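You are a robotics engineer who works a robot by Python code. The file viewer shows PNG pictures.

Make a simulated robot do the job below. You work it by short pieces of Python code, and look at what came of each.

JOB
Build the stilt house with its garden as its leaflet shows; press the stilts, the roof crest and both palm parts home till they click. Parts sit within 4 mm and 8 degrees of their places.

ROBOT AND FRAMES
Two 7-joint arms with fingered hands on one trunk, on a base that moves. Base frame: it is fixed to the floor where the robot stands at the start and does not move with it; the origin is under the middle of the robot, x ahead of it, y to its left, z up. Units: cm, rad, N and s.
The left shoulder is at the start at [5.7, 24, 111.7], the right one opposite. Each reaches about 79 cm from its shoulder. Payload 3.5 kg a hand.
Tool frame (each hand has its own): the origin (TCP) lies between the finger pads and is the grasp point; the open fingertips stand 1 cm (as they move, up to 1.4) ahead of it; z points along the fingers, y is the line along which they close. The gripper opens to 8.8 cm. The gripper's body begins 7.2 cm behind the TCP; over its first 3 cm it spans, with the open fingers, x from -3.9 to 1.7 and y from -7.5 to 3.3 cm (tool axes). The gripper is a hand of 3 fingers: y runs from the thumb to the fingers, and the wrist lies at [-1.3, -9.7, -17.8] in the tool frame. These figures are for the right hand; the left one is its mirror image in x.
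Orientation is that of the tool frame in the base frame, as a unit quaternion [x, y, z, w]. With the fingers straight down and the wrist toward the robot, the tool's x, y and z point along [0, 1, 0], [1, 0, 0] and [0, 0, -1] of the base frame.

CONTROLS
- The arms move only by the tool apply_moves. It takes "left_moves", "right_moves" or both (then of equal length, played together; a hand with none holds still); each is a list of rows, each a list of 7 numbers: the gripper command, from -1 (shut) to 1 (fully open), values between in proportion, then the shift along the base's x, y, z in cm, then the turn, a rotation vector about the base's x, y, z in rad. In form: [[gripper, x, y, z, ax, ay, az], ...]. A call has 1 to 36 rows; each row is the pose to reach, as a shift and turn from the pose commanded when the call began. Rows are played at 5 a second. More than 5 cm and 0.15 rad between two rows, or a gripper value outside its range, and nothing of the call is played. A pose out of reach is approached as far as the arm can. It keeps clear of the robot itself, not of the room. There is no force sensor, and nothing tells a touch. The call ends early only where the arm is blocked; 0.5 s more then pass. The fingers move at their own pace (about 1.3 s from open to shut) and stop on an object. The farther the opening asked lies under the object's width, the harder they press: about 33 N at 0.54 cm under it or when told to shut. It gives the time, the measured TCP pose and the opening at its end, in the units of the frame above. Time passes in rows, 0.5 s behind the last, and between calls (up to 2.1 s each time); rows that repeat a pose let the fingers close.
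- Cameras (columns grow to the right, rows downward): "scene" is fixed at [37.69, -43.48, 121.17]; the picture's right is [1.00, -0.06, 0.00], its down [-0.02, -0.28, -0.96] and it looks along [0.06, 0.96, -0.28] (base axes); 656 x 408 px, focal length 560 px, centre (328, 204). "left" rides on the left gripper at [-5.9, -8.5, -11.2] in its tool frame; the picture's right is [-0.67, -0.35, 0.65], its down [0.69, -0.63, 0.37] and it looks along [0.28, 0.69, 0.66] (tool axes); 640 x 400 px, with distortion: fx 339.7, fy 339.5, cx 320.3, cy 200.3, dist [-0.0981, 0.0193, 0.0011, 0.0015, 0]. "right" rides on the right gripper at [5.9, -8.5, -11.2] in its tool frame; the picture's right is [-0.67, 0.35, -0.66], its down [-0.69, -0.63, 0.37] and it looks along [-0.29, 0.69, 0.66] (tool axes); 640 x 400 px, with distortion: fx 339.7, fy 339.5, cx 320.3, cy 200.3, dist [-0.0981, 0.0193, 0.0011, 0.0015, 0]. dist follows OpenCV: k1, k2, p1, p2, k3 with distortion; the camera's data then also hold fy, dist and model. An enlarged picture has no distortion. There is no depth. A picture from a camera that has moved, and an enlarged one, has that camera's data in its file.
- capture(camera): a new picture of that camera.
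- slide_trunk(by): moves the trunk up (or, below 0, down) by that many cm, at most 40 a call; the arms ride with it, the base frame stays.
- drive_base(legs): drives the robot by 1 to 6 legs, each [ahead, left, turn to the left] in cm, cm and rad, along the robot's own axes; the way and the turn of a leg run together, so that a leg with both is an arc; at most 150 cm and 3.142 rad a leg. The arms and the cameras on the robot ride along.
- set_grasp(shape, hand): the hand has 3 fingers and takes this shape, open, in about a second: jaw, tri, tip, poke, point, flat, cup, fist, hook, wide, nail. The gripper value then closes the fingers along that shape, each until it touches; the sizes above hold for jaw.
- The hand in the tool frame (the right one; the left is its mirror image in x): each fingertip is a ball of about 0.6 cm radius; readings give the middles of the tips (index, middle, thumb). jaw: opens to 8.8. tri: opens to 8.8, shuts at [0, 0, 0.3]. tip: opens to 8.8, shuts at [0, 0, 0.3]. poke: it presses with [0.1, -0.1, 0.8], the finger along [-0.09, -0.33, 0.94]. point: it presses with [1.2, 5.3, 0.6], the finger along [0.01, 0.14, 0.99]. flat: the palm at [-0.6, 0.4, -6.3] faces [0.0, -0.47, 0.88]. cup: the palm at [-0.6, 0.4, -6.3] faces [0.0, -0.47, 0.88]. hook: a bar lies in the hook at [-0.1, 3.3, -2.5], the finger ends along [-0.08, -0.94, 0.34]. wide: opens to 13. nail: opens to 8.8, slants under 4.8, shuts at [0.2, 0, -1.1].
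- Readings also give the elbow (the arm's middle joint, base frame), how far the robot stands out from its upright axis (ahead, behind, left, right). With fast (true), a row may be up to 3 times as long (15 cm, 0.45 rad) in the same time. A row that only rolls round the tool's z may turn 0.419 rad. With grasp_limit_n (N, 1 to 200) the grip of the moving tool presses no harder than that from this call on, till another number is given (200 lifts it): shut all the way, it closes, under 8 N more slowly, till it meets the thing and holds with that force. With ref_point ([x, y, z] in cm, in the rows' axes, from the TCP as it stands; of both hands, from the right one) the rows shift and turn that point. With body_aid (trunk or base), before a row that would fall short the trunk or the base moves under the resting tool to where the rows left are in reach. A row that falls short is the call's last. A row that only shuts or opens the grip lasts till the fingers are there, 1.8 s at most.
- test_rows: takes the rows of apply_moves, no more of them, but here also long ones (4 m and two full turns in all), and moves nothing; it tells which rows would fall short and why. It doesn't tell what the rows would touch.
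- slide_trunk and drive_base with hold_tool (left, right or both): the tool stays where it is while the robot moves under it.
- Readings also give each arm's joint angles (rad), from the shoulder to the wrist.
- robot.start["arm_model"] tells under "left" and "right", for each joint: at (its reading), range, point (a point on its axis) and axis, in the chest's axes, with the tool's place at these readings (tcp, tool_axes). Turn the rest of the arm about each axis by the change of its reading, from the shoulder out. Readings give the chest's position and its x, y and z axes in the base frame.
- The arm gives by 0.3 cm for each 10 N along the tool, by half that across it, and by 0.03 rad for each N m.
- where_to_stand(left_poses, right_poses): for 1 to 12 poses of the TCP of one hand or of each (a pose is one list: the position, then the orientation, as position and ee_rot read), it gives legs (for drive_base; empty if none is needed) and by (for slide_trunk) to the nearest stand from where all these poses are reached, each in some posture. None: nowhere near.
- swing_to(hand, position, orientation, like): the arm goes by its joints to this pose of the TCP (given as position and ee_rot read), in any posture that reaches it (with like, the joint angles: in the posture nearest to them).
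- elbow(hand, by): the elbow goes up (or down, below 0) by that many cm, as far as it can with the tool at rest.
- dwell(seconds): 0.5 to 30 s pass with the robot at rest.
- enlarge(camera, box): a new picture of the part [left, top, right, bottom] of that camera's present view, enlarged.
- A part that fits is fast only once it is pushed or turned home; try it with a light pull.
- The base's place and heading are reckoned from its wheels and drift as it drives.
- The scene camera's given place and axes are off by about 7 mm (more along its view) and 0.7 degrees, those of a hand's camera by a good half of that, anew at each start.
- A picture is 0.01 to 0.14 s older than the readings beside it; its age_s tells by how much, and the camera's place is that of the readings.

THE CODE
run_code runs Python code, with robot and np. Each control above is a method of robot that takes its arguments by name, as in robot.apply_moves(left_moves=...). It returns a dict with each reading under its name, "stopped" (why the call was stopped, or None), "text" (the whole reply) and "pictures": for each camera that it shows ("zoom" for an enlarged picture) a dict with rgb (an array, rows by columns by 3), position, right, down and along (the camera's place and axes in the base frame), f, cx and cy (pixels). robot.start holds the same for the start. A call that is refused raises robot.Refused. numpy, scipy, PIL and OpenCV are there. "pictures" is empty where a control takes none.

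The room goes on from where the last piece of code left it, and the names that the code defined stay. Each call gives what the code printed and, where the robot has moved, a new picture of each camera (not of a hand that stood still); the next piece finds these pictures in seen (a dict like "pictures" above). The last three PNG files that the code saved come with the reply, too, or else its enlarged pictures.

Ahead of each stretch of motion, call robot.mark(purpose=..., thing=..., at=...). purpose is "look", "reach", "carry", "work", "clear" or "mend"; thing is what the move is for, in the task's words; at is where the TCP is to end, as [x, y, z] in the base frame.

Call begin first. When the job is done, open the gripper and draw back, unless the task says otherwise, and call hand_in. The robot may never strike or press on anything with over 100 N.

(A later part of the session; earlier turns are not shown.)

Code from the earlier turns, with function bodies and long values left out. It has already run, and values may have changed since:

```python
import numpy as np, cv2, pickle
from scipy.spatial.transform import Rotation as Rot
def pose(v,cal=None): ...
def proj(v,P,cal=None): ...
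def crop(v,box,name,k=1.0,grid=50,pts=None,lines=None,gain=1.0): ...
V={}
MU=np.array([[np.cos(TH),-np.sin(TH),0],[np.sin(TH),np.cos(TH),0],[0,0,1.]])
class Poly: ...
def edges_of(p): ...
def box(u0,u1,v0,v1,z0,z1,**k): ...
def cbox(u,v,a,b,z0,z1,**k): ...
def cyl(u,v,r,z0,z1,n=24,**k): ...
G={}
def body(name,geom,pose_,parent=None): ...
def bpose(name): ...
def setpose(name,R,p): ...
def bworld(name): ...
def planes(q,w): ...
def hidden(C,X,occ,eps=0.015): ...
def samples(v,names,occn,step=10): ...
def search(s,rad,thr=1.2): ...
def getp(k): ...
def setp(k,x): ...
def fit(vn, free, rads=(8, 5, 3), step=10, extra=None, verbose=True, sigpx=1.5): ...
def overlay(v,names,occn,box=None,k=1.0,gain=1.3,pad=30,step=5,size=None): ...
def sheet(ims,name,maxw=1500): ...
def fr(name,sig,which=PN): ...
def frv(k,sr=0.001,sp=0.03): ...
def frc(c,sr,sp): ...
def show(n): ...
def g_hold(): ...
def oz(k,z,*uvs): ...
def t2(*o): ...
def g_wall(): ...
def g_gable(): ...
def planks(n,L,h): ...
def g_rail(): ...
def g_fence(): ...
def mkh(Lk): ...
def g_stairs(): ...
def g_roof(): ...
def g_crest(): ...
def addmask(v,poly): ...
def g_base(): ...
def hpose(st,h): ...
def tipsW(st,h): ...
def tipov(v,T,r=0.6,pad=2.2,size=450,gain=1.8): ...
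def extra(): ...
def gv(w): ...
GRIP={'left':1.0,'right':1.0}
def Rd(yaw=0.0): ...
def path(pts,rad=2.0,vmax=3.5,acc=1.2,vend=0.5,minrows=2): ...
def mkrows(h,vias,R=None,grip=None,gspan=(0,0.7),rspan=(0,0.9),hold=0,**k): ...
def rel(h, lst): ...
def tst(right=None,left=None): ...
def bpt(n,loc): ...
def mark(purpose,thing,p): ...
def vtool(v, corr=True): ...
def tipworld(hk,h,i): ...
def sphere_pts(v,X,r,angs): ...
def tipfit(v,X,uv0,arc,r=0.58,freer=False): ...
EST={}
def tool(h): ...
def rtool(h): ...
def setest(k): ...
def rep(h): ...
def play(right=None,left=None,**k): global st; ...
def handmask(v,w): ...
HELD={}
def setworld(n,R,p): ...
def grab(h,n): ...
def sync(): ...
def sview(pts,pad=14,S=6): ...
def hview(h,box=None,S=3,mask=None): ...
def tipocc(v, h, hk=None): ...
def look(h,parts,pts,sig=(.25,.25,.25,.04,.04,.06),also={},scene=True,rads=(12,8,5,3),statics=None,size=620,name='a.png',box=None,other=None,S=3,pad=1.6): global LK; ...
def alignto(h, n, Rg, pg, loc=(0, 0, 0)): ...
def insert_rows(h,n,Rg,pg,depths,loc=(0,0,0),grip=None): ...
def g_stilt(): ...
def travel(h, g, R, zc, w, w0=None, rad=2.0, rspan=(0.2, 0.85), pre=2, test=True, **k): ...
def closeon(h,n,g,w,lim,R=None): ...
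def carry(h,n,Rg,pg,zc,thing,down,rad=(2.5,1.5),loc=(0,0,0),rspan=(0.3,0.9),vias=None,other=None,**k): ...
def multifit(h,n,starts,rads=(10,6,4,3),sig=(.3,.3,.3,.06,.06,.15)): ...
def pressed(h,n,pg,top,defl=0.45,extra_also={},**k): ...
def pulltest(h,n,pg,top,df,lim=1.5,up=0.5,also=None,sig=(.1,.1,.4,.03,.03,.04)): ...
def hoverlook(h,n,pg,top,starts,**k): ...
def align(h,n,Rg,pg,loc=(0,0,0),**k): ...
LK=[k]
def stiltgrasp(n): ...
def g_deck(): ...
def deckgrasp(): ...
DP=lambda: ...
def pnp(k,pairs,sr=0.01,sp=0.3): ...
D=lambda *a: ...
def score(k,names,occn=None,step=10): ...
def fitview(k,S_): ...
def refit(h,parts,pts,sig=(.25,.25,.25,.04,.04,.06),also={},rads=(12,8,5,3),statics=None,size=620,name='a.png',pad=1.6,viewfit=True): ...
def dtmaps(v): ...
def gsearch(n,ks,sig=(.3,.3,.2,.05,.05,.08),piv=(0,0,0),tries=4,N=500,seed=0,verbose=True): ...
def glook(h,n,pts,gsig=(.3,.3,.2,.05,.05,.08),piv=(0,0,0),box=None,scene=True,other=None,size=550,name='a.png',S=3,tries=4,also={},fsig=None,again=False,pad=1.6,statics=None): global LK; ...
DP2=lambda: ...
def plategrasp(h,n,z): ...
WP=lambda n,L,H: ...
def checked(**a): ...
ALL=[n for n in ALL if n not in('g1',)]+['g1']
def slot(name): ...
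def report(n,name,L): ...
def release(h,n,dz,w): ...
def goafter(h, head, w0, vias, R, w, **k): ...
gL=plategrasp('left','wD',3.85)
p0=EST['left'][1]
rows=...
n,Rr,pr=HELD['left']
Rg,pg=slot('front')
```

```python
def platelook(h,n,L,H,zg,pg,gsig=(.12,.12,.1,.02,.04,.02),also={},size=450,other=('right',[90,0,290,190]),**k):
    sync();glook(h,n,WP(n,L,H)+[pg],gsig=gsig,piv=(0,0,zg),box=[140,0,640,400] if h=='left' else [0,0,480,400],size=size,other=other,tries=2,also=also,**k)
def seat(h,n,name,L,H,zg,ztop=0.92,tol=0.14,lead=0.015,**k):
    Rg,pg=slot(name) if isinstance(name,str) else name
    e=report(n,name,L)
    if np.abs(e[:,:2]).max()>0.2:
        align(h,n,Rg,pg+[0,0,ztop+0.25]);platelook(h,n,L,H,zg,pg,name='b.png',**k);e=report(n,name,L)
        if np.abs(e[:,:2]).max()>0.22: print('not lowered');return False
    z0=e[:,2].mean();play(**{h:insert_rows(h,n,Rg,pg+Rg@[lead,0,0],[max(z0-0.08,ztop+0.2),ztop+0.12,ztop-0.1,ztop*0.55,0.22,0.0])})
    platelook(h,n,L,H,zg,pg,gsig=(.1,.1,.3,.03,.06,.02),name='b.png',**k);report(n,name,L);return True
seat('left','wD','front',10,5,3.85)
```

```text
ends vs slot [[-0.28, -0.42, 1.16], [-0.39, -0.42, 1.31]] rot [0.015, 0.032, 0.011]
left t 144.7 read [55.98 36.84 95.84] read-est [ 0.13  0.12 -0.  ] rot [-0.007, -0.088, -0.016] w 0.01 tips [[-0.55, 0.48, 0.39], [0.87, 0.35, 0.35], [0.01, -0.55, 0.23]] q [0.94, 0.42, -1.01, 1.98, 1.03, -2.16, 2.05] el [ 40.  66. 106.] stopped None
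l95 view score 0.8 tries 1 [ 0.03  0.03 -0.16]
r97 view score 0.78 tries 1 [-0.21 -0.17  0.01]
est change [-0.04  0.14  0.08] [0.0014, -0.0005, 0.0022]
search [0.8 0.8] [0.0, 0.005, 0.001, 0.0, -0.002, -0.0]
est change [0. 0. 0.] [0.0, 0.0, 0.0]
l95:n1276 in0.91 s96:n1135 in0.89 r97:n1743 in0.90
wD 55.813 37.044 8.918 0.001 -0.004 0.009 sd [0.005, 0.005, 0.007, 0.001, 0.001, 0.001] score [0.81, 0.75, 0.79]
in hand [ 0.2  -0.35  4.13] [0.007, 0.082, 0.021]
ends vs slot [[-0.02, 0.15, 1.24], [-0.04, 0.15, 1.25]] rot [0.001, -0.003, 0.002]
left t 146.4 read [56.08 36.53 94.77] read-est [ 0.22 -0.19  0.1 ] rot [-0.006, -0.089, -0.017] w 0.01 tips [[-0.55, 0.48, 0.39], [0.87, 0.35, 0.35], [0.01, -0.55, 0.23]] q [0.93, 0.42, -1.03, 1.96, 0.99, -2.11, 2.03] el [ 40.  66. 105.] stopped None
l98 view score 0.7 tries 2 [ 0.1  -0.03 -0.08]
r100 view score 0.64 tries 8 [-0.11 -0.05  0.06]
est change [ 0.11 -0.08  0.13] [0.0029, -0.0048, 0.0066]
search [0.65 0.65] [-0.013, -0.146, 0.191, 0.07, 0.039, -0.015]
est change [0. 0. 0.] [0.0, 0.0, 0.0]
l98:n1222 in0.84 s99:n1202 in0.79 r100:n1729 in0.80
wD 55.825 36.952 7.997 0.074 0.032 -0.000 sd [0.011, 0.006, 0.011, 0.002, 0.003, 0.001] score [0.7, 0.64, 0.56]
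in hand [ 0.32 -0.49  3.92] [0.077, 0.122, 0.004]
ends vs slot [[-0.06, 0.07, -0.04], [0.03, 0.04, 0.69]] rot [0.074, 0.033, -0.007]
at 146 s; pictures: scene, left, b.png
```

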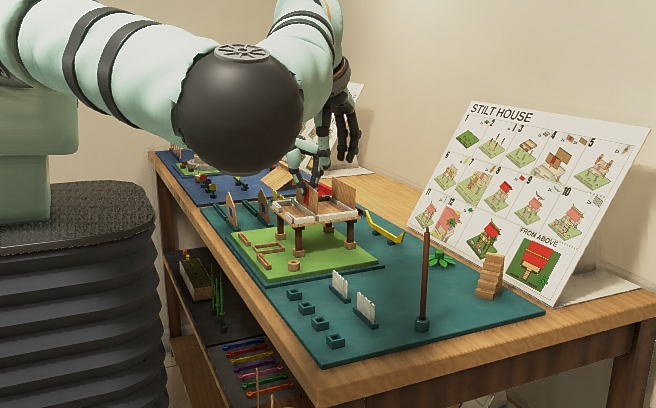

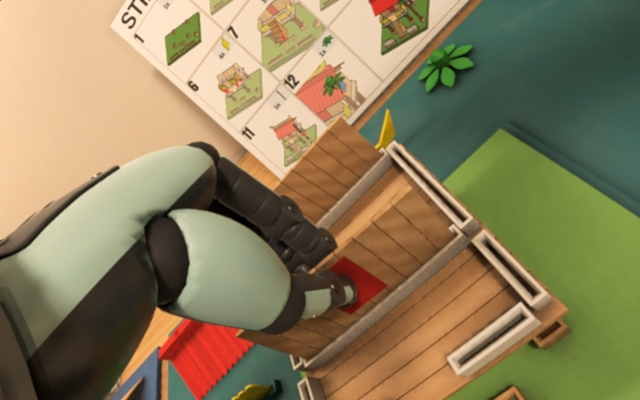

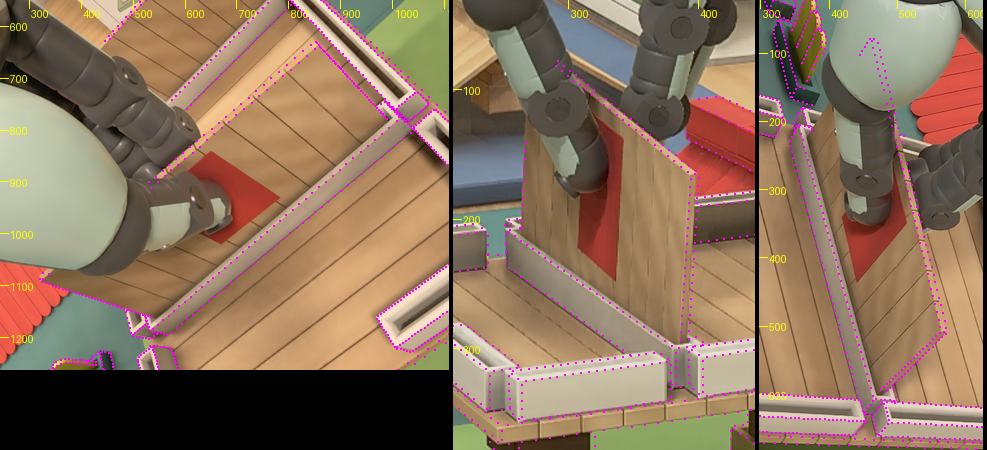

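```python
glook('left','wD',WP('wD',10,5)+[slot('front')[1]],gsig=(.05,.05,.05,.01,.02,.01),piv=(0,0,3.85),again=True,tries=1,also={**fr('deck',[.1,.1,.03,.003,.003,.02]),**fr('wB',[.1,.1,.08,.01,.05,.02])},size=620)
refit('left',['wD','deck','wB'],WP('wD',10,5),sig=(.1,.1,.05,.01,.02,.02),rads=(7,5,3),size=620)
report('wD','front',10);report('wB','back',10)
P=MU@(slot('front')[1]+[0,5,0.8]);ims=[]
for k in LK:
    uv=proj(V[k],P);m=1.3*V[k].f/np.linalg.norm(P-pose(V[k])[1]);ims.append(crop(V[k],[uv[0]-m,uv[1]-m,uv[0]+m,uv[1]+m],None,225/m,gain=1.4))
sheet(ims,'b.png')
```

```text
search [0.66] [-0.004, 0.002, 0.007, -0.0, 0.0, -0.001]
est change [0. 0. 0.] [0.0, 0.0, 0.0]
l98:n1220 in0.91 s99:n1199 in0.89 r100:n1734 in0.88
wD 55.837 37.022 7.996 0.076 0.029 -0.001 sd [0.011, 0.007, 0.01, 0.002, 0.003, 0.001] score [0.71, 0.78, 0.62]
in hand [ 0.34 -0.44  3.94] [0.082, 0.115, 0.009]
est change [0. 0. 0.] [0.0, 0.0, 0.0]
l98:n1218 in0.90 s99:n1200 in0.87 r100:n1734 in0.87
wD 55.839 37.023 7.997 0.077 0.028 -0.001 sd [0.01, 0.007, 0.01, 0.002, 0.003, 0.001] score [0.71, 0.78, 0.62]
deck 57.374 36.956 7.677 0.001 -0.001 0.000 sd [0.003, 0.004, 0.003, 0.0, 0.0, 0.0] score [0.84, 0.72, 0.85]
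wB 63.201 36.932 7.645 -0.001 -0.001 -0.002 sd [0.018, 0.008, 0.01, 0.002, 0.005, 0.001] score [0.85, 0.86, 0.8]
in hand [ 0.34 -0.44  3.94] [0.082, 0.115, 0.009]
ends vs slot [[0.01, 0.08, -0.06], [0.03, 0.05, 0.7]] rot [0.076, 0.029, -0.001]
ends vs slot [[-0.03, -0.02, -0.03], [-0.01, -0.02, -0.05]] rot [-0.002, -0.0, -0.002]
at 146 s; pictures: a.png, b.png
```

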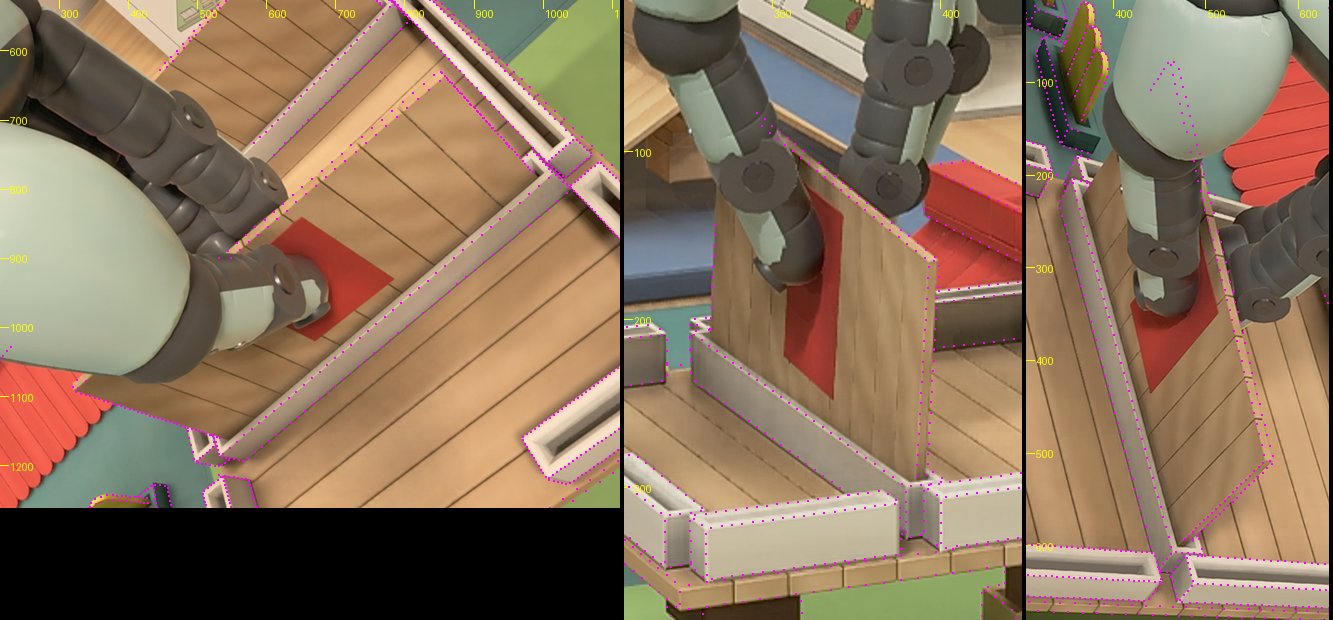

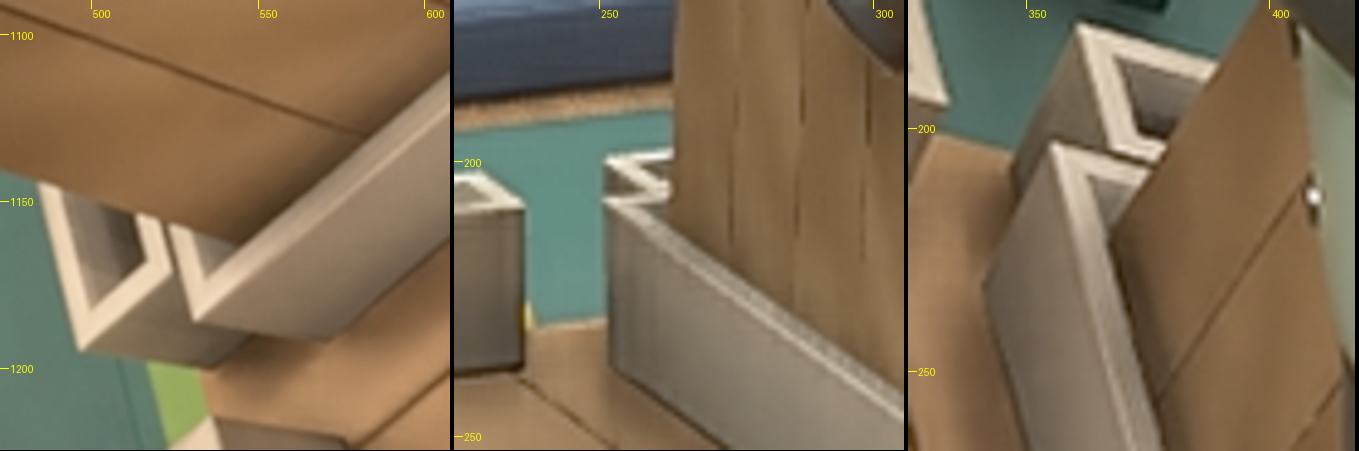

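```python
Rg,pg=slot('front');mark('mend','wall with the door',EST['left'][1])
Rw=bpose('wD')[0];half=Rot.from_rotvec(0.5*Rot.from_matrix(Rw@Rg.T).as_rotvec()).as_matrix()@Rg
rows=insert_rows('left','wD',half,pg+[0,-0.03,0],[0.6])+insert_rows('left','wD',Rg,pg+[0,-0.05,0],[0.7])
play(left=rows)
platelook('left','wD',10,5,3.85,pg,gsig=(.1,.15,.2,.05,.05,.02),also=fr('deck',[.05,.05,.02,0,0,.005]),name='b.png');report('wD','front',10);print(show('deck'))
```

```text
left t 147.3 read [55.86 36.84 95.2 ] read-est [ 0.05 -0.03 -0.01] rot [-0.08, -0.114, -0.015] w 0.01 tips [[-0.55, 0.48, 0.39], [0.87, 0.35, 0.35], [0.01, -0.55, 0.23]] q [0.9, 0.46, -1.02, 2.02, 0.92, -2.02, 2.03] el [ 39.  68. 105.] stopped None
l101 view score 0.73 tries 1 [ 0.08  0.06 -0.05]
r103 view score 0.77 tries 1 [-0.21 -0.16  0.  ]
est change [-0.06  0.06 -0.04] [0.0003, 0.002, -0.0029]
search [0.77 0.76] [-0.019, -0.009, -0.02, 0.009, -0.022, -0.0]
est change [0. 0. 0.] [0.0, 0.0, 0.0]
l101:n1247 in0.87 s102:n1158 in0.88 r103:n1705 in0.89
wD 55.816 36.985 8.315 0.009 -0.022 -0.003 sd [0.009, 0.007, 0.011, 0.002, 0.003, 0.001] score [0.88, 0.78, 0.73]
in hand [ 0.36 -0.38  3.97] [0.09, 0.092, 0.007]
ends vs slot [[-0.02, 0.04, 0.6], [0.01, 0.04, 0.68]] rot [0.008, -0.021, -0.003]
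deck 57.371 36.949 7.679 0.001 -0.001 -0.000
at 147 s; pictures: scene, left, b.png
```

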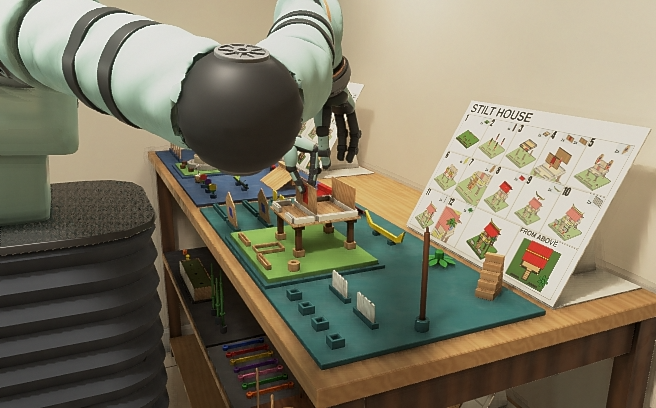

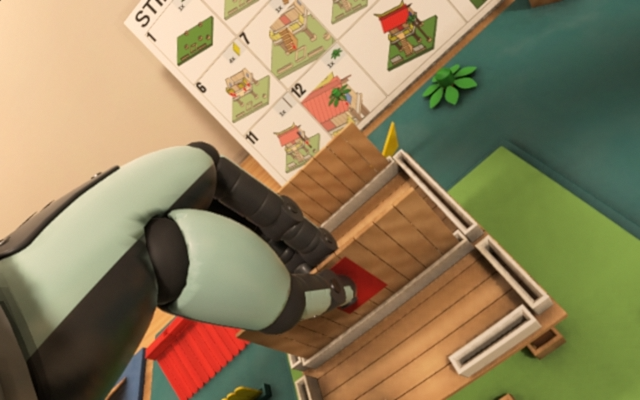

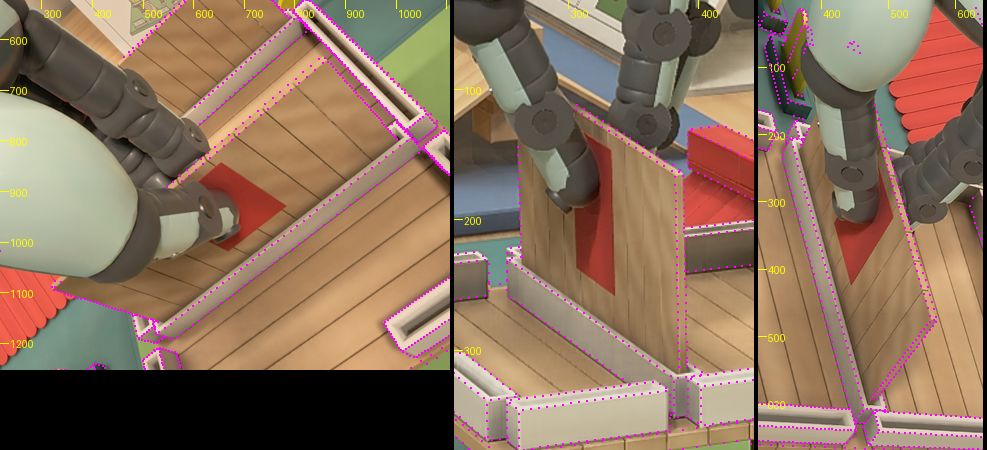

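```python
Rg,pg=slot('front')
play(left=insert_rows('left','wD',Rg,pg+[0,-0.08,0],[0.68,0.6,0.35,0.12,0.0]))
platelook('left','wD',10,5,3.85,pg,gsig=(.1,.15,.25,.05,.05,.02),also=fr('deck',[.05,.05,.02,0,0,.005]),name='b.png');report('wD','front',10);print(show('deck'))
```

```text
left t 148.5 read [55.95 36.96 94.48] read-est [ 0.12  0.11 -0.06] rot [-0.088, -0.095, -0.015] w 0.01 tips [[-0.55, 0.48, 0.39], [0.87, 0.42, 0.43], [0.01, -0.55, 0.23]] q [0.89, 0.46, -1.02, 2.0, 0.92, -1.99, 2.01] el [ 39.  68. 105.] stopped None
l104 view score 0.71 tries 1 [ 0.05  0.09 -0.03]
r106 view score 0.76 tries 1 [-0.13 -0.14  0.05]
est change [ 0.04  0.13 -0.1 ] [0.0021, 0.0014, -0.0033]
search [0.79 0.8 ] [-0.005, -0.056, 0.11, 0.003, 0.007, 0.001]
est change [0. 0. 0.] [0.0, 0.0, 0.0]
l104:n1199 in0.84 s105:n1196 in0.85 r106:n1717 in0.87
wD 55.810 36.964 7.681 0.006 0.009 -0.003 sd [0.012, 0.007, 0.01, 0.002, 0.003, 0.001] score [0.91, 0.83, 0.72]
in hand [ 0.31 -0.41  3.85] [0.093, 0.102, 0.007]
ends vs slot [[-0.02, 0.02, -0.03], [0.01, 0.02, 0.03]] rot [0.006, 0.011, -0.003]
deck 57.369 36.944 7.679 0.001 -0.001 0.000
at 149 s; pictures: scene, left, b.png
```

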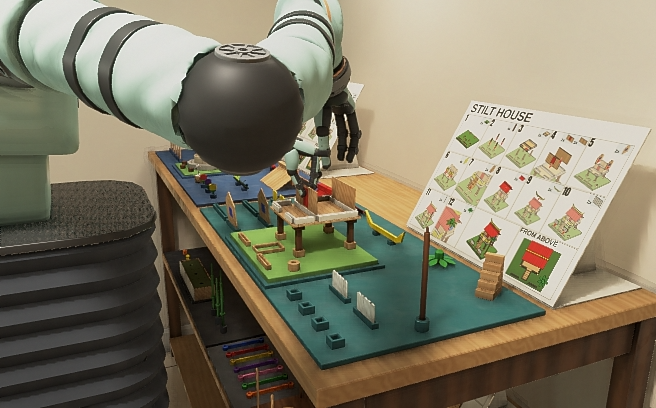

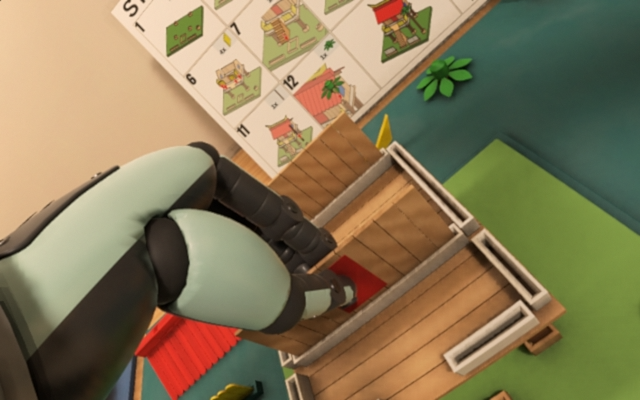

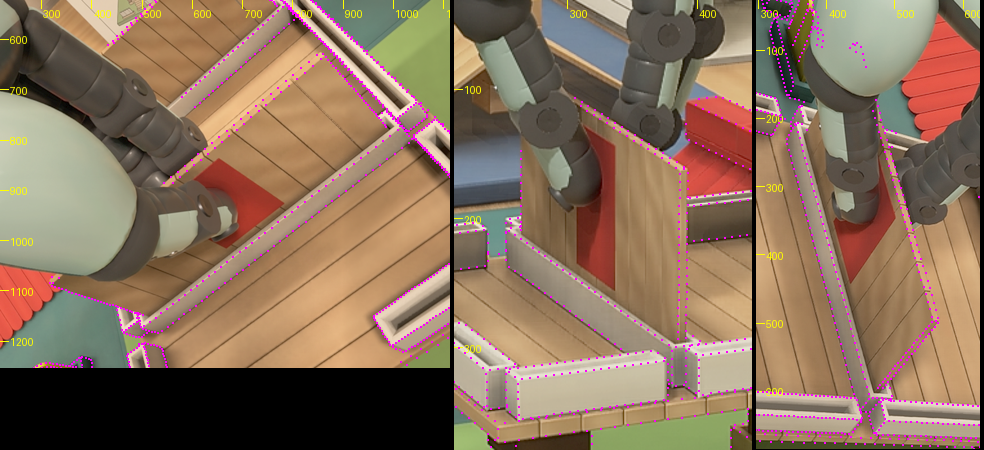

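```python
gL=plategrasp('left','g2',6.35);p0=EST['left'][1]
rows=goafter('left',release('left','wD',0.0,2.2)[1:],2.2,[[p0[0],p0[1],98],[gL[0],gL[1]-1,96.5],gL],Rd(0),2.4,rad=[1.8,4],rspan=(0.25,0.85))
print(len(rows));mark('reach','gable',gL);play(**checked(left=rows))
GP=lambda n:[bpt(n,[0,-3.5,0]),bpt(n,[0,3.5,0]),bpt(n,[0,0,8]),bpt(n,[0,-3.5,5.6]),bpt(n,[0,3.5,5.6])]
look('left',['g2'],GP('g2'),sig=(.05,.1,0,0,.03,.005),size=500,box=[140,0,640,400])
print(plategrasp('left','g2',6.35)-EST['left'][1])
```

```text
14
left t 153.4 read [53.48 55.17 89.38] read-est [ 0.16 -0.16 -0.11] rot [-0.002, -0.004, -0.005] w 2.3 tips [[-0.54, 1.73, 0.32], [0.91, 1.76, 0.35], [-0.01, -1.85, 0.29]] q [0.57, 0.95, -0.86, 2.19, 0.88, -1.64, 1.67] el [ 29.  82. 107.] stopped None
l107 view score 0.54 tries 8 [0.02 0.15 0.01]
est change [ 0.09 -0.03 -0.05] [-0.0042, -0.0021, -0.0034]
l107:n1221 in0.73 s108:n1003 in0.75
g2 53.765 55.450 0.000 0.000 -0.082 0.000 sd [0.013, 0.006, 0.0, 0.0, 0.002, 0.002] score [0.87, 0.91]
[-0.15  0.03  0.06]
at 153 s; pictures: scene, left, a.png
```

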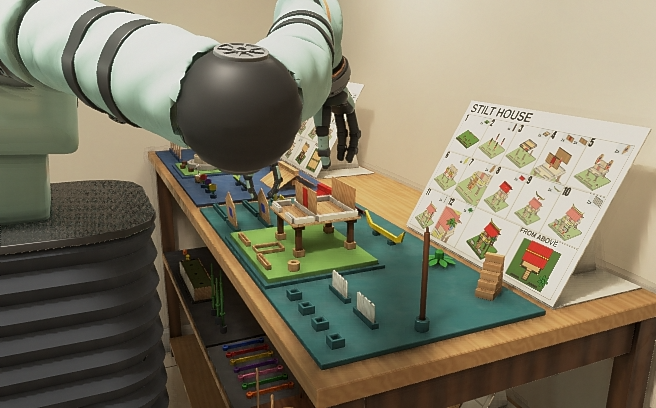

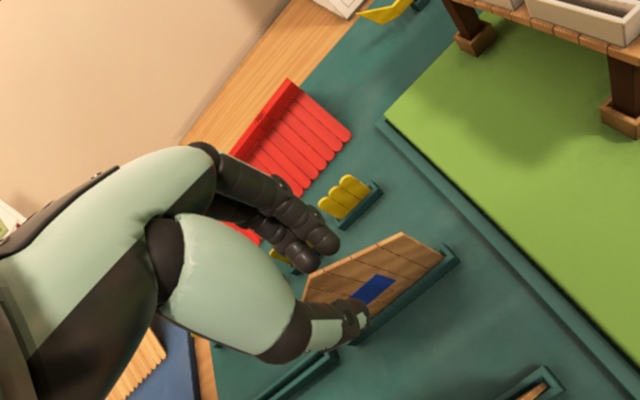

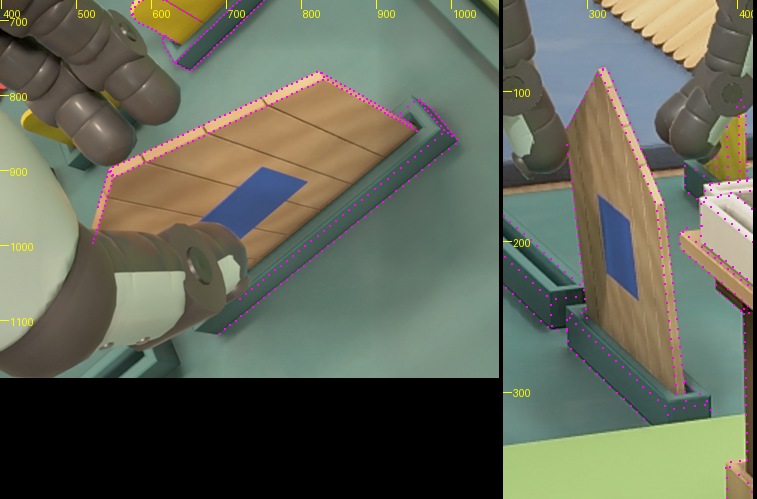

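```python
def tiltv(a): return Rot.from_rotvec([0,a,0]).as_matrix()
def assume(h,rv,p): n=HELD[h][0];HELD[h]=(n,Rd(0)@Rot.from_rotvec(rv).as_matrix(),np.array(p,float))
closeon('left','g2',plategrasp('left','g2',6.35)+[0.06,0,0],1.8,6,R=tiltv(-0.11)@Rd(0))
print(HELD['left'][2]);assume('left',[-0.005,0.06,0.01],[0.12,-0.4,6.62])
Rg,pg=slot('gR')
carry('left','g2',Rg,pg+[0,0,1.35],103.5,'gable',1.35,rad=(5,2.5),vias=lambda p0,pt:[[p0[0]+0.5,p0[1],103.8],[pt[0],pt[1]-0.15,104.0],pt],vmax=3.0,acc=0.9,rspan=(0.2,0.72))
sync();glook('left','g2',GP('g2')+[pg],gsig=(.25,.25,.12,.08,.04,.06),piv=(0,0,6.35),box=[140,0,640,400],size=550,other=('right',[90,0,290,190]),also={**fr('deck',[.03,.03,.02,0,0,.003]),**fr('wD',[.05,.05,.08,.01,.05,.01]),**fr('wB',[.05,.05,.08,.01,.05,.01])},tries=3)
print(show('deck'),show('wB'),show('wD'));report('g2','gR',7)
```

```text
left t 155.3 read [53.45 55.33 89.51] read-est [ 0.13 -0.01  0.03] rot [0.004, -0.112, -0.002] w 0.0 tips [[-0.46, 0.29, 0.45], [1.03, 0.45, 0.32], [0.04, -0.76, 0.23]] q [0.51, 0.95, -0.87, 2.23, 0.7, -1.61, 1.7] el [ 28.  82. 106.] stopped None
[ 0.1  -0.27  6.64]
left t 162.8 read [59.36 31.12 98.67] read-est [-0.02 -0.11  0.15] rot [-0.042, -0.056, -1.582] w 0.0 tips [[-0.46, 0.29, 0.45], [0.86, 0.42, 0.32], [-0.13, -0.67, 0.14]] q [1.11, 0.41, -0.82, 1.43, 1.84, -1.44, -0.19] el [ 43.  64. 111.] stopped None
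l109 view score 0.69 tries 3 [ 0.22 -0.08 -0.09]
r111 view score 0.74 tries 1 [-0.19 -0.04 -0.06]
est change [-0.11  0.02  0.05] [-0.0055, -0.0033, -0.0002]
search [0.69 0.69 0.69] [-0.108, 0.071, -0.01, 0.057, -0.004, 0.006]
est change [0. 0. 0.] [0.0, 0.0, 0.0]
l109:n1579 in0.88 s110:n796 in0.84 r111:n1889 in0.85
g2 59.371 31.654 9.081 0.053 -0.010 -1.566 sd [0.006, 0.006, 0.005, 0.001, 0.001, 0.001] score [0.76, 0.68, 0.59]
in hand [ 0.04 -0.82  6.62] [0.001, 0.118, 0.014]
deck 57.371 36.938 7.680 0.001 -0.001 -0.001 wB 63.216 36.944 7.629 -0.003 -0.001 -0.003 wD 55.746 36.966 7.649 0.000 0.026 0.001
ends vs slot [[-0.41, -0.15, 1.37], [-0.44, -0.15, 1.43]] rot [0.009, 0.053, 0.005]
at 163 s; pictures: scene, left, a.png
```

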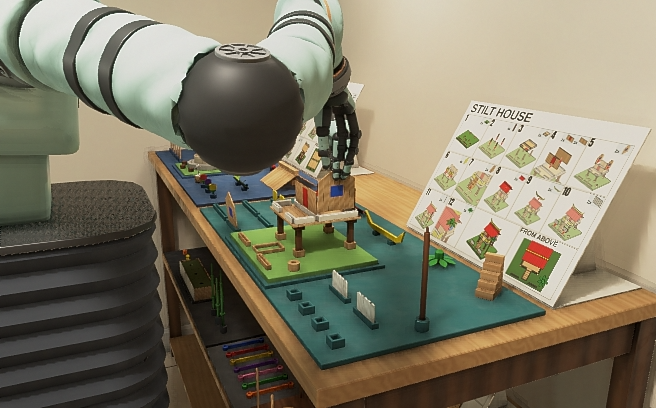

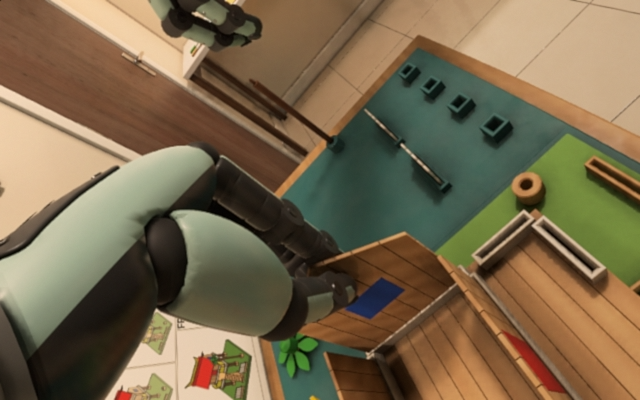

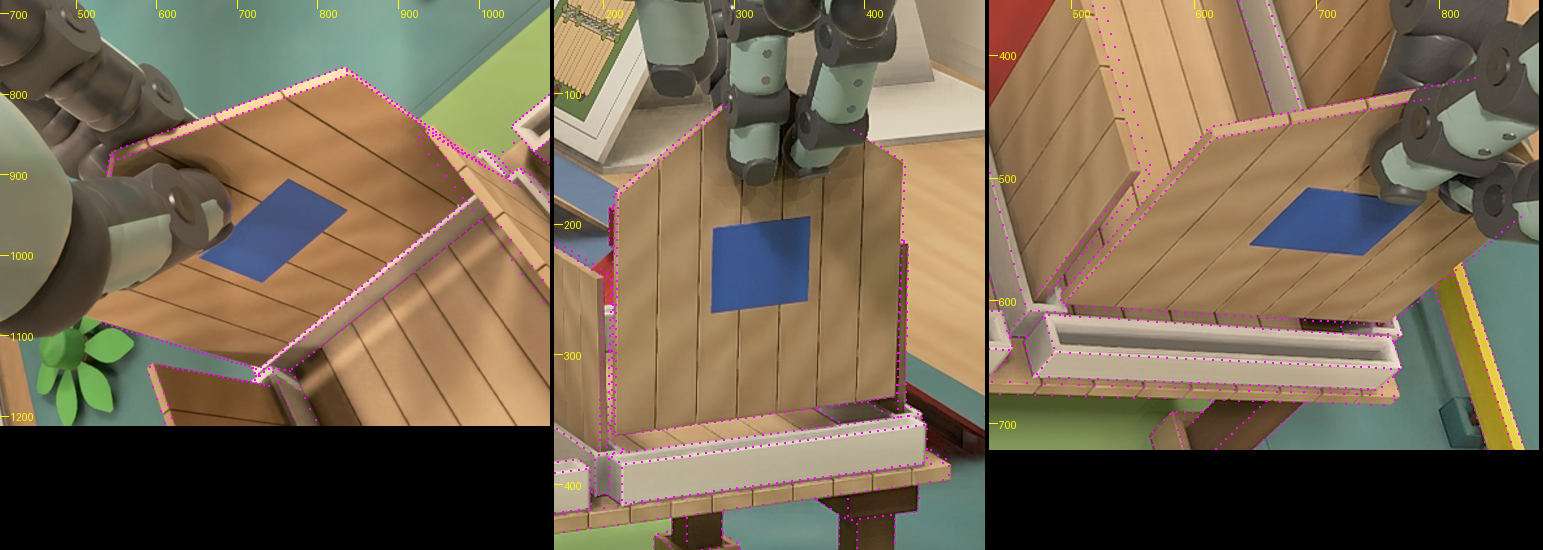

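```python
def seat(h,n,name,L,H,zg,ztop=0.92,lead=0.0,**k):
    S=lambda:slot(name) if isinstance(name,str) else name
    dk=fr('deck',[.04,.04,.02,0,0,.004]) if isinstance(name,str) else {}
    Rg,pg=S();e=report(n,name,L)
    for it in range(2):
        if np.abs(e[:,:2]).max()<=0.16: break
        align(h,n,Rg,pg+[0,0,ztop+0.22]);platelook(h,n,L,H,zg,pg,name='b.png',also=dk,**k);Rg,pg=S();e=report(n,name,L)
    if np.abs(e[:,:2]).max()>0.2: print('not lowered');return False
    z0=e[:,2].mean();zs=[z for z in (z0-0.06,ztop+0.08) if z<z0 and z>ztop]
    play(**{h:insert_rows(h,n,Rg,pg+Rg@[lead,0,0],zs+[ztop-0.17])})
    platelook(h,n,L,H,zg,pg,name='b.png',also=dk,**k);Rg,pg=S();e=report(n,name,L)
    if np.abs(e[:,:2]).max()>0.16 or e[:,2].max()>ztop+0.02: print('not in the mouth');return False
    cor=np.array([0,-0.4*e[:,1].mean(),0])
    play(**{h:insert_rows(h,n,Rg,pg+Rg@cor,[ztop-0.25,ztop*0.45,0.16,0.0])})
    platelook(h,n,L,H,zg,pg,gsig=(.1,.1,.2,.04,.04,.02),name='b.png',also=dk,**k);report(n,name,L);return True
G['wD.u']=55.81;G['wD.ry']=0.0
gsearch('wD',LK,(.05,.03,.02,.005,.04,.005),tries=2);fit({k:(['wD'],ALL) for k in LK},fr('wD',[.05,.05,.03,.01,.03,.01]),rads=(4,3),step=7);print(show('wD'))
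seat('left','g2','gR',7,8,6.35)
```

```text
search [0.87 0.87] [0.016, -0.025, -0.016, 0.001, -0.027, -0.001]
l109:n71 in0.97 s110:n97 in0.99 r111:n138 in0.99
wD 55.826 36.924 7.629 0.001 -0.027 0.000
ends vs slot [[-0.41, -0.15, 1.37], [-0.44, -0.15, 1.43]] rot [0.009, 0.053, 0.005]
left t 163.5 read [59.58 31.05 98.35] read-est [ 0.09 -0.12  0.01] rot [-0.086, -0.087, -1.579] w 0.0 tips [[-0.46, 0.29, 0.45], [0.86, 0.42, 0.32], [-0.13, -0.67, 0.14]] q [1.08, 0.4, -0.8, 1.41, 1.85, -1.41, -0.24] el [ 43.  64. 110.] stopped None
l112 view score 0.74 tries 1 [ 0.21 -0.01 -0.06]
r114 view score 0.79 tries 1 [-0.19 -0.03 -0.05]
est change [-0.02  0.02 -0.06] [0.006, 0.0007, 0.0053]
search [0.76 0.76] [-0.005, 0.002, -0.002, 0.001, 0.002, 0.0]
est change [0. 0. 0.] [0.0, 0.0, 0.0]
l112:n1529 in0.91 s113:n765 in0.86 r114:n1833 in0.89
g2 59.482 31.310 8.759 0.008 0.003 -1.568 sd [0.006, 0.005, 0.005, 0.001, 0.001, 0.001] score [0.89, 0.59, 0.64]
in hand [ 0.02 -0.83  6.62] [-0.002, 0.119, 0.012]
ends vs slot [[-0.06, -0.05, 1.1], [-0.08, -0.05, 1.07]] rot [-0.004, 0.007, 0.003]
left t 164.4 read [59.67 30.9  98.09] read-est [ 0.18 -0.29  0.14] rot [-0.094, -0.095, -1.589] w 0.0 tips [[-0.46, 0.29, 0.45], [0.86, 0.42, 0.32], [-0.13, -0.67, 0.14]] q [1.07, 0.4, -0.79, 1.41, 1.85, -1.4, -0.27] el [ 43.  64. 109.] stopped None
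l115 view score 0.73 tries 1 [ 0.23 -0.08  0.  ]
r117 view score 0.8 tries 1 [-0.19 -0.03 -0.06]
est change [ 0.02 -0.04  0.1 ] [-0.0036, 0.0014, -0.0059]
search [0.71 0.71] [-0.027, 0.013, -0.004, -0.001, -0.002, 0.006]
est change [0. 0. 0.] [0.0, 0.0, 0.0]
l115:n1475 in0.89 s116:n703 in0.88 r117:n1793 in0.91
g2 59.515 31.174 8.516 -0.005 -0.004 -1.569 sd [0.007, 0.008, 0.007, 0.001, 0.002, 0.001] score [0.74, 0.51, 0.77]
in hand [-0.   -0.83  6.64] [0.002, 0.117, 0.019]
ends vs slot [[0.07, -0.01, 0.83], [0.06, -0.01, 0.85]] rot [0.003, -0.006, 0.001]
left t 165.5 read [59.65 31.01 97.15] read-est [ 0.1  -0.16 -0.07] rot [-0.089, -0.091, -1.591] w 0.0 tips [[-0.46, 0.29, 0.45], [0.85, 0.41, 0.41], [-0.14, -0.72, 0.27]] q [1.06, 0.39, -0.8, 1.4, 1.84, -1.4, -0.28] el [ 42.  64. 109.] stopped None
l118 view score 0.52 tries 8 [ 0.11  0.04 -0.24]
r120 view score 0.79 tries 1 [-0.19 -0.03 -0.06]
est change [0.13 0.08 0.  ] [0.0026, 0.0057, -0.0027]
search [0.65 0.67] [-0.076, 0.033, -0.058, -0.016, 0.001, 0.001]
est change [0. 0. 0.] [0.0, 0.0, 0.0]
l118:n1519 in0.70 s119:n730 in0.89 r120:n1792 in0.91
g2 59.564 31.256 7.630 -0.014 -0.004 -1.571 sd [0.008, 0.01, 0.007, 0.002, 0.002, 0.001] score [0.63, 0.69, 0.72]
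in hand [-0.06 -0.77  6.7 ] [0.011, 0.099, 0.02]
ends vs slot [[-0.03, 0.04, -0.07], [-0.03, 0.04, -0.05]] rot [0.003, -0.015, -0.001]
at 166 s; pictures: scene, left, b.png
```

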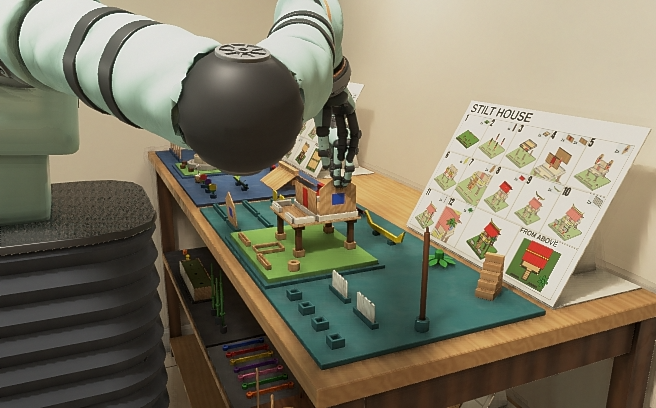

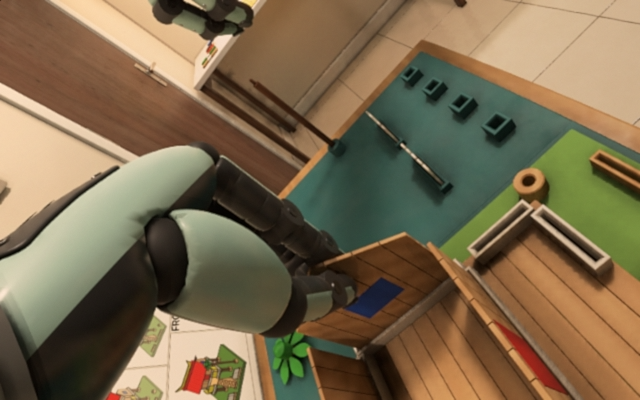

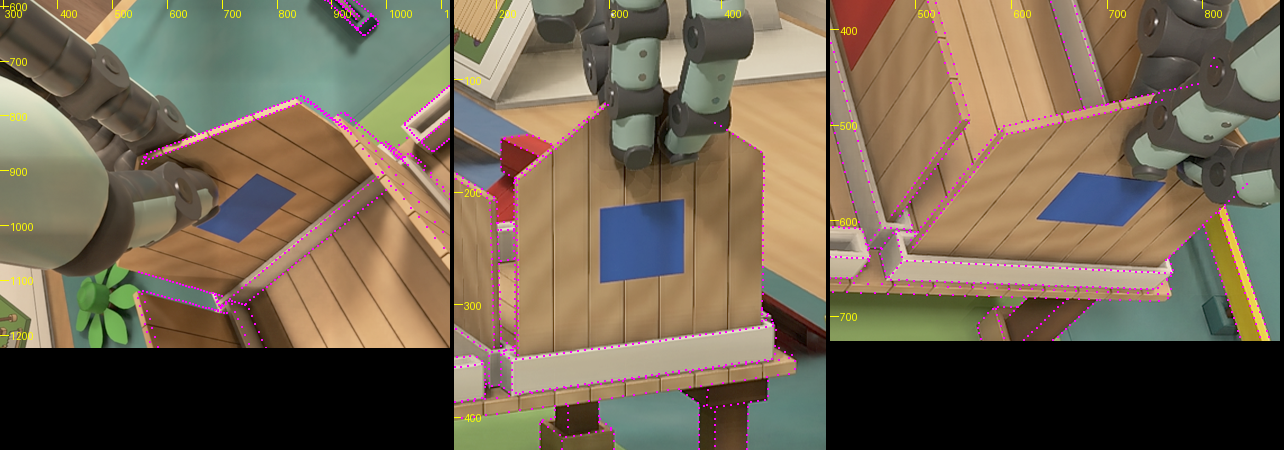

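```python
gL=plategrasp('left','g1',6.35)+[0.06,0,0];p0=EST['left'][1]
head=release('left','g2',0.0,2.2)[1:]
for tl in(-0.1,-0.06,-0.02):
    rows=goafter('left',head,2.2,[[p0[0],p0[1],101.2],[54,47,99.5],[gL[0]+0.1,gL[1],93.2],gL],tiltv(tl)@Rd(0),2.6,rad=[1.6,5,2],rspan=(0.2,0.95))
    t=robot.test_rows(left_moves=rows)['text'];print(tl,len(rows),t[:200])
    if 'every row' in t: break
mark('reach','gable',gL);play(**checked(left=rows))
look('left',['g1'],GP('g1'),sig=(.05,.1,0,0,.03,.005),size=450,box=[140,0,640,400])
print(plategrasp('left','g1',6.35)-EST['left'][1])
```

```text
-0.1 23 every row is in reach
left fingertips at the last pose, as now bent (base frame): [[24.4, 67.6, 89.0], [24.0, 69.0, 89.1], [23.4, 67.6, 89.0]]
left t 172.3 read [46.23 55.19 89.39] read-est [-0.14 -0.14 -0.1 ] rot [0.009, -0.098, -0.001] w 2.45 tips [[-0.46, 1.92, 0.4], [1.02, 1.94, 0.42], [0.02, -1.95, 0.18]] q [0.19, 0.83, -0.69, 2.44, 0.62, -1.78, 1.6] el [ 20.  81. 101.] stopped None
l121 view score 0.63 tries 8 [ 0.01 -0.11 -0.15]
est change [-0.18 -0.05  0.01] [0.0116, 0.0056, 0.0022]
l121:n1287 in0.77 s122:n645 in0.80
g1 46.766 55.446 0.000 0.000 -0.084 -0.001 sd [0.012, 0.006, 0.0, 0.0, 0.002, 0.002] score [0.87, 0.94]
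[0.08 0.02 0.04]
at 172 s; pictures: scene, left, a.png
```

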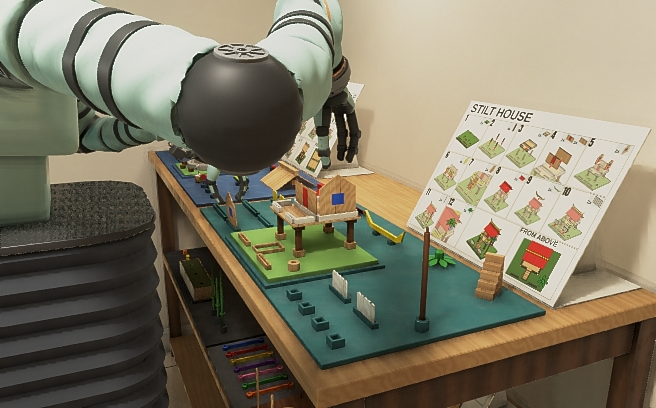

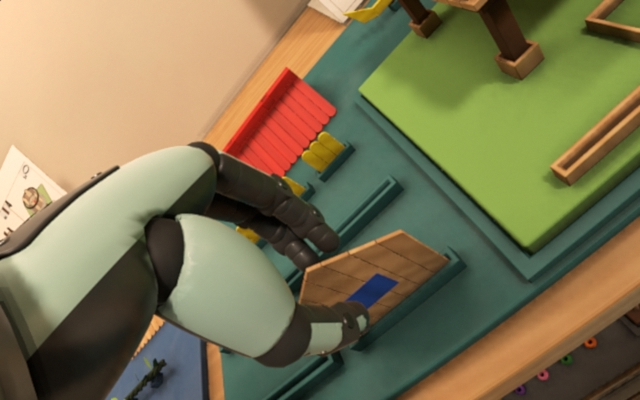

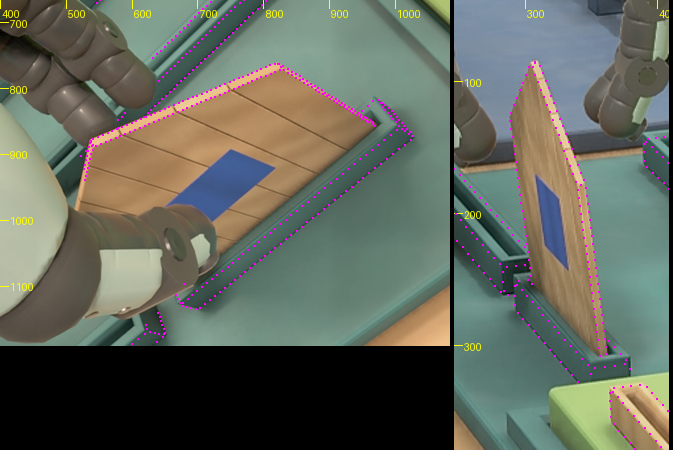

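```python
closeon('left','g1',plategrasp('left','g1',6.35)+[0.06,0,0],1.8,6,R=tiltv(-0.11)@Rd(0))
assume('left',[0.0,0.09,0.012],[0.05,-0.65,6.62])
Rg,pg=slot('gL')
carry('left','g1',Rg,pg+[0,0.2,1.35],99.5,'gable',1.35,rad=(1.6,4,1.2),vias=lambda p0,pt:[[p0[0],p0[1],92.6],[57,52.5,99.6],[pt[0],pt[1]+0.3,99.8],pt],vmax=2.6,acc=0.9,rspan=(0.2,0.8))
sync();glook('left','g1',GP('g1')+[pg],gsig=(.25,.3,.12,.08,.04,.06),piv=(0,0,6.35),box=[140,0,640,400],size=500,other=('right',[90,0,290,190]),also={**fr('deck',[.03,.03,.02,0,0,.003]),**fr('g2',[.03,.05,.05,.04,.01,.01])},tries=3)
print(show('deck'),show('g2'));report('g1','gL',7)
```

```text
left t 174.2 read [46.44 55.13 89.45] read-est [ 0.13 -0.21 -0.03] rot [0.006, -0.115, 0.0] w 0.19 tips [[-0.53, 0.39, 0.29], [0.93, 0.36, 0.25], [-0.02, -0.71, 0.23]] q [0.19, 0.83, -0.69, 2.44, 0.6, -1.76, 1.59] el [ 20.  81. 101.] stopped None
left t 180.0 read [59.68 42.49 98.63] read-est [ 0.22 -0.28  0.07] rot [-0.073, -0.078, -1.579] w 0.06 tips [[-0.51, 0.51, 0.19], [0.97, 0.38, 0.25], [-0.03, -0.65, 0.22]] q [0.96, 0.68, -0.71, 1.57, 2.02, -1.49, -0.33] el [ 40.  73. 110.] stopped None
l123 view score 0.74 tries 1 [ 0.13 -0.02 -0.03]
r125 view score 0.76 tries 1 [ 0.01 -0.1   0.09]
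est change [ 0.1  -0.05 -0.01] [-0.0086, -0.0001, 0.0064]
search [0.68 0.68 0.68] [-0.008, -0.014, 0.127, 0.001, 0.021, 0.054]
est change [0. 0. 0.] [0.0, 0.0, 0.0]
l123:n2269 in0.89 s124:n601 in0.81 r125:n1934 in0.86
g1 59.487 42.716 9.173 -0.006 0.019 -1.516 sd [0.005, 0.005, 0.006, 0.001, 0.001, 0.001] score [0.74, 0.59, 0.61]
in hand [-0.08 -0.63  6.49] [-0.019, 0.093, 0.061]
deck 57.367 36.927 7.691 0.001 -0.001 -0.000 g2 59.536 31.305 7.626 -0.009 -0.001 -1.560
ends vs slot [[0.11, -0.03, 1.55], [-0.28, -0.04, 1.4]] rot [-0.021, -0.006, 0.055]
at 180 s; pictures: scene, left, a.png
```

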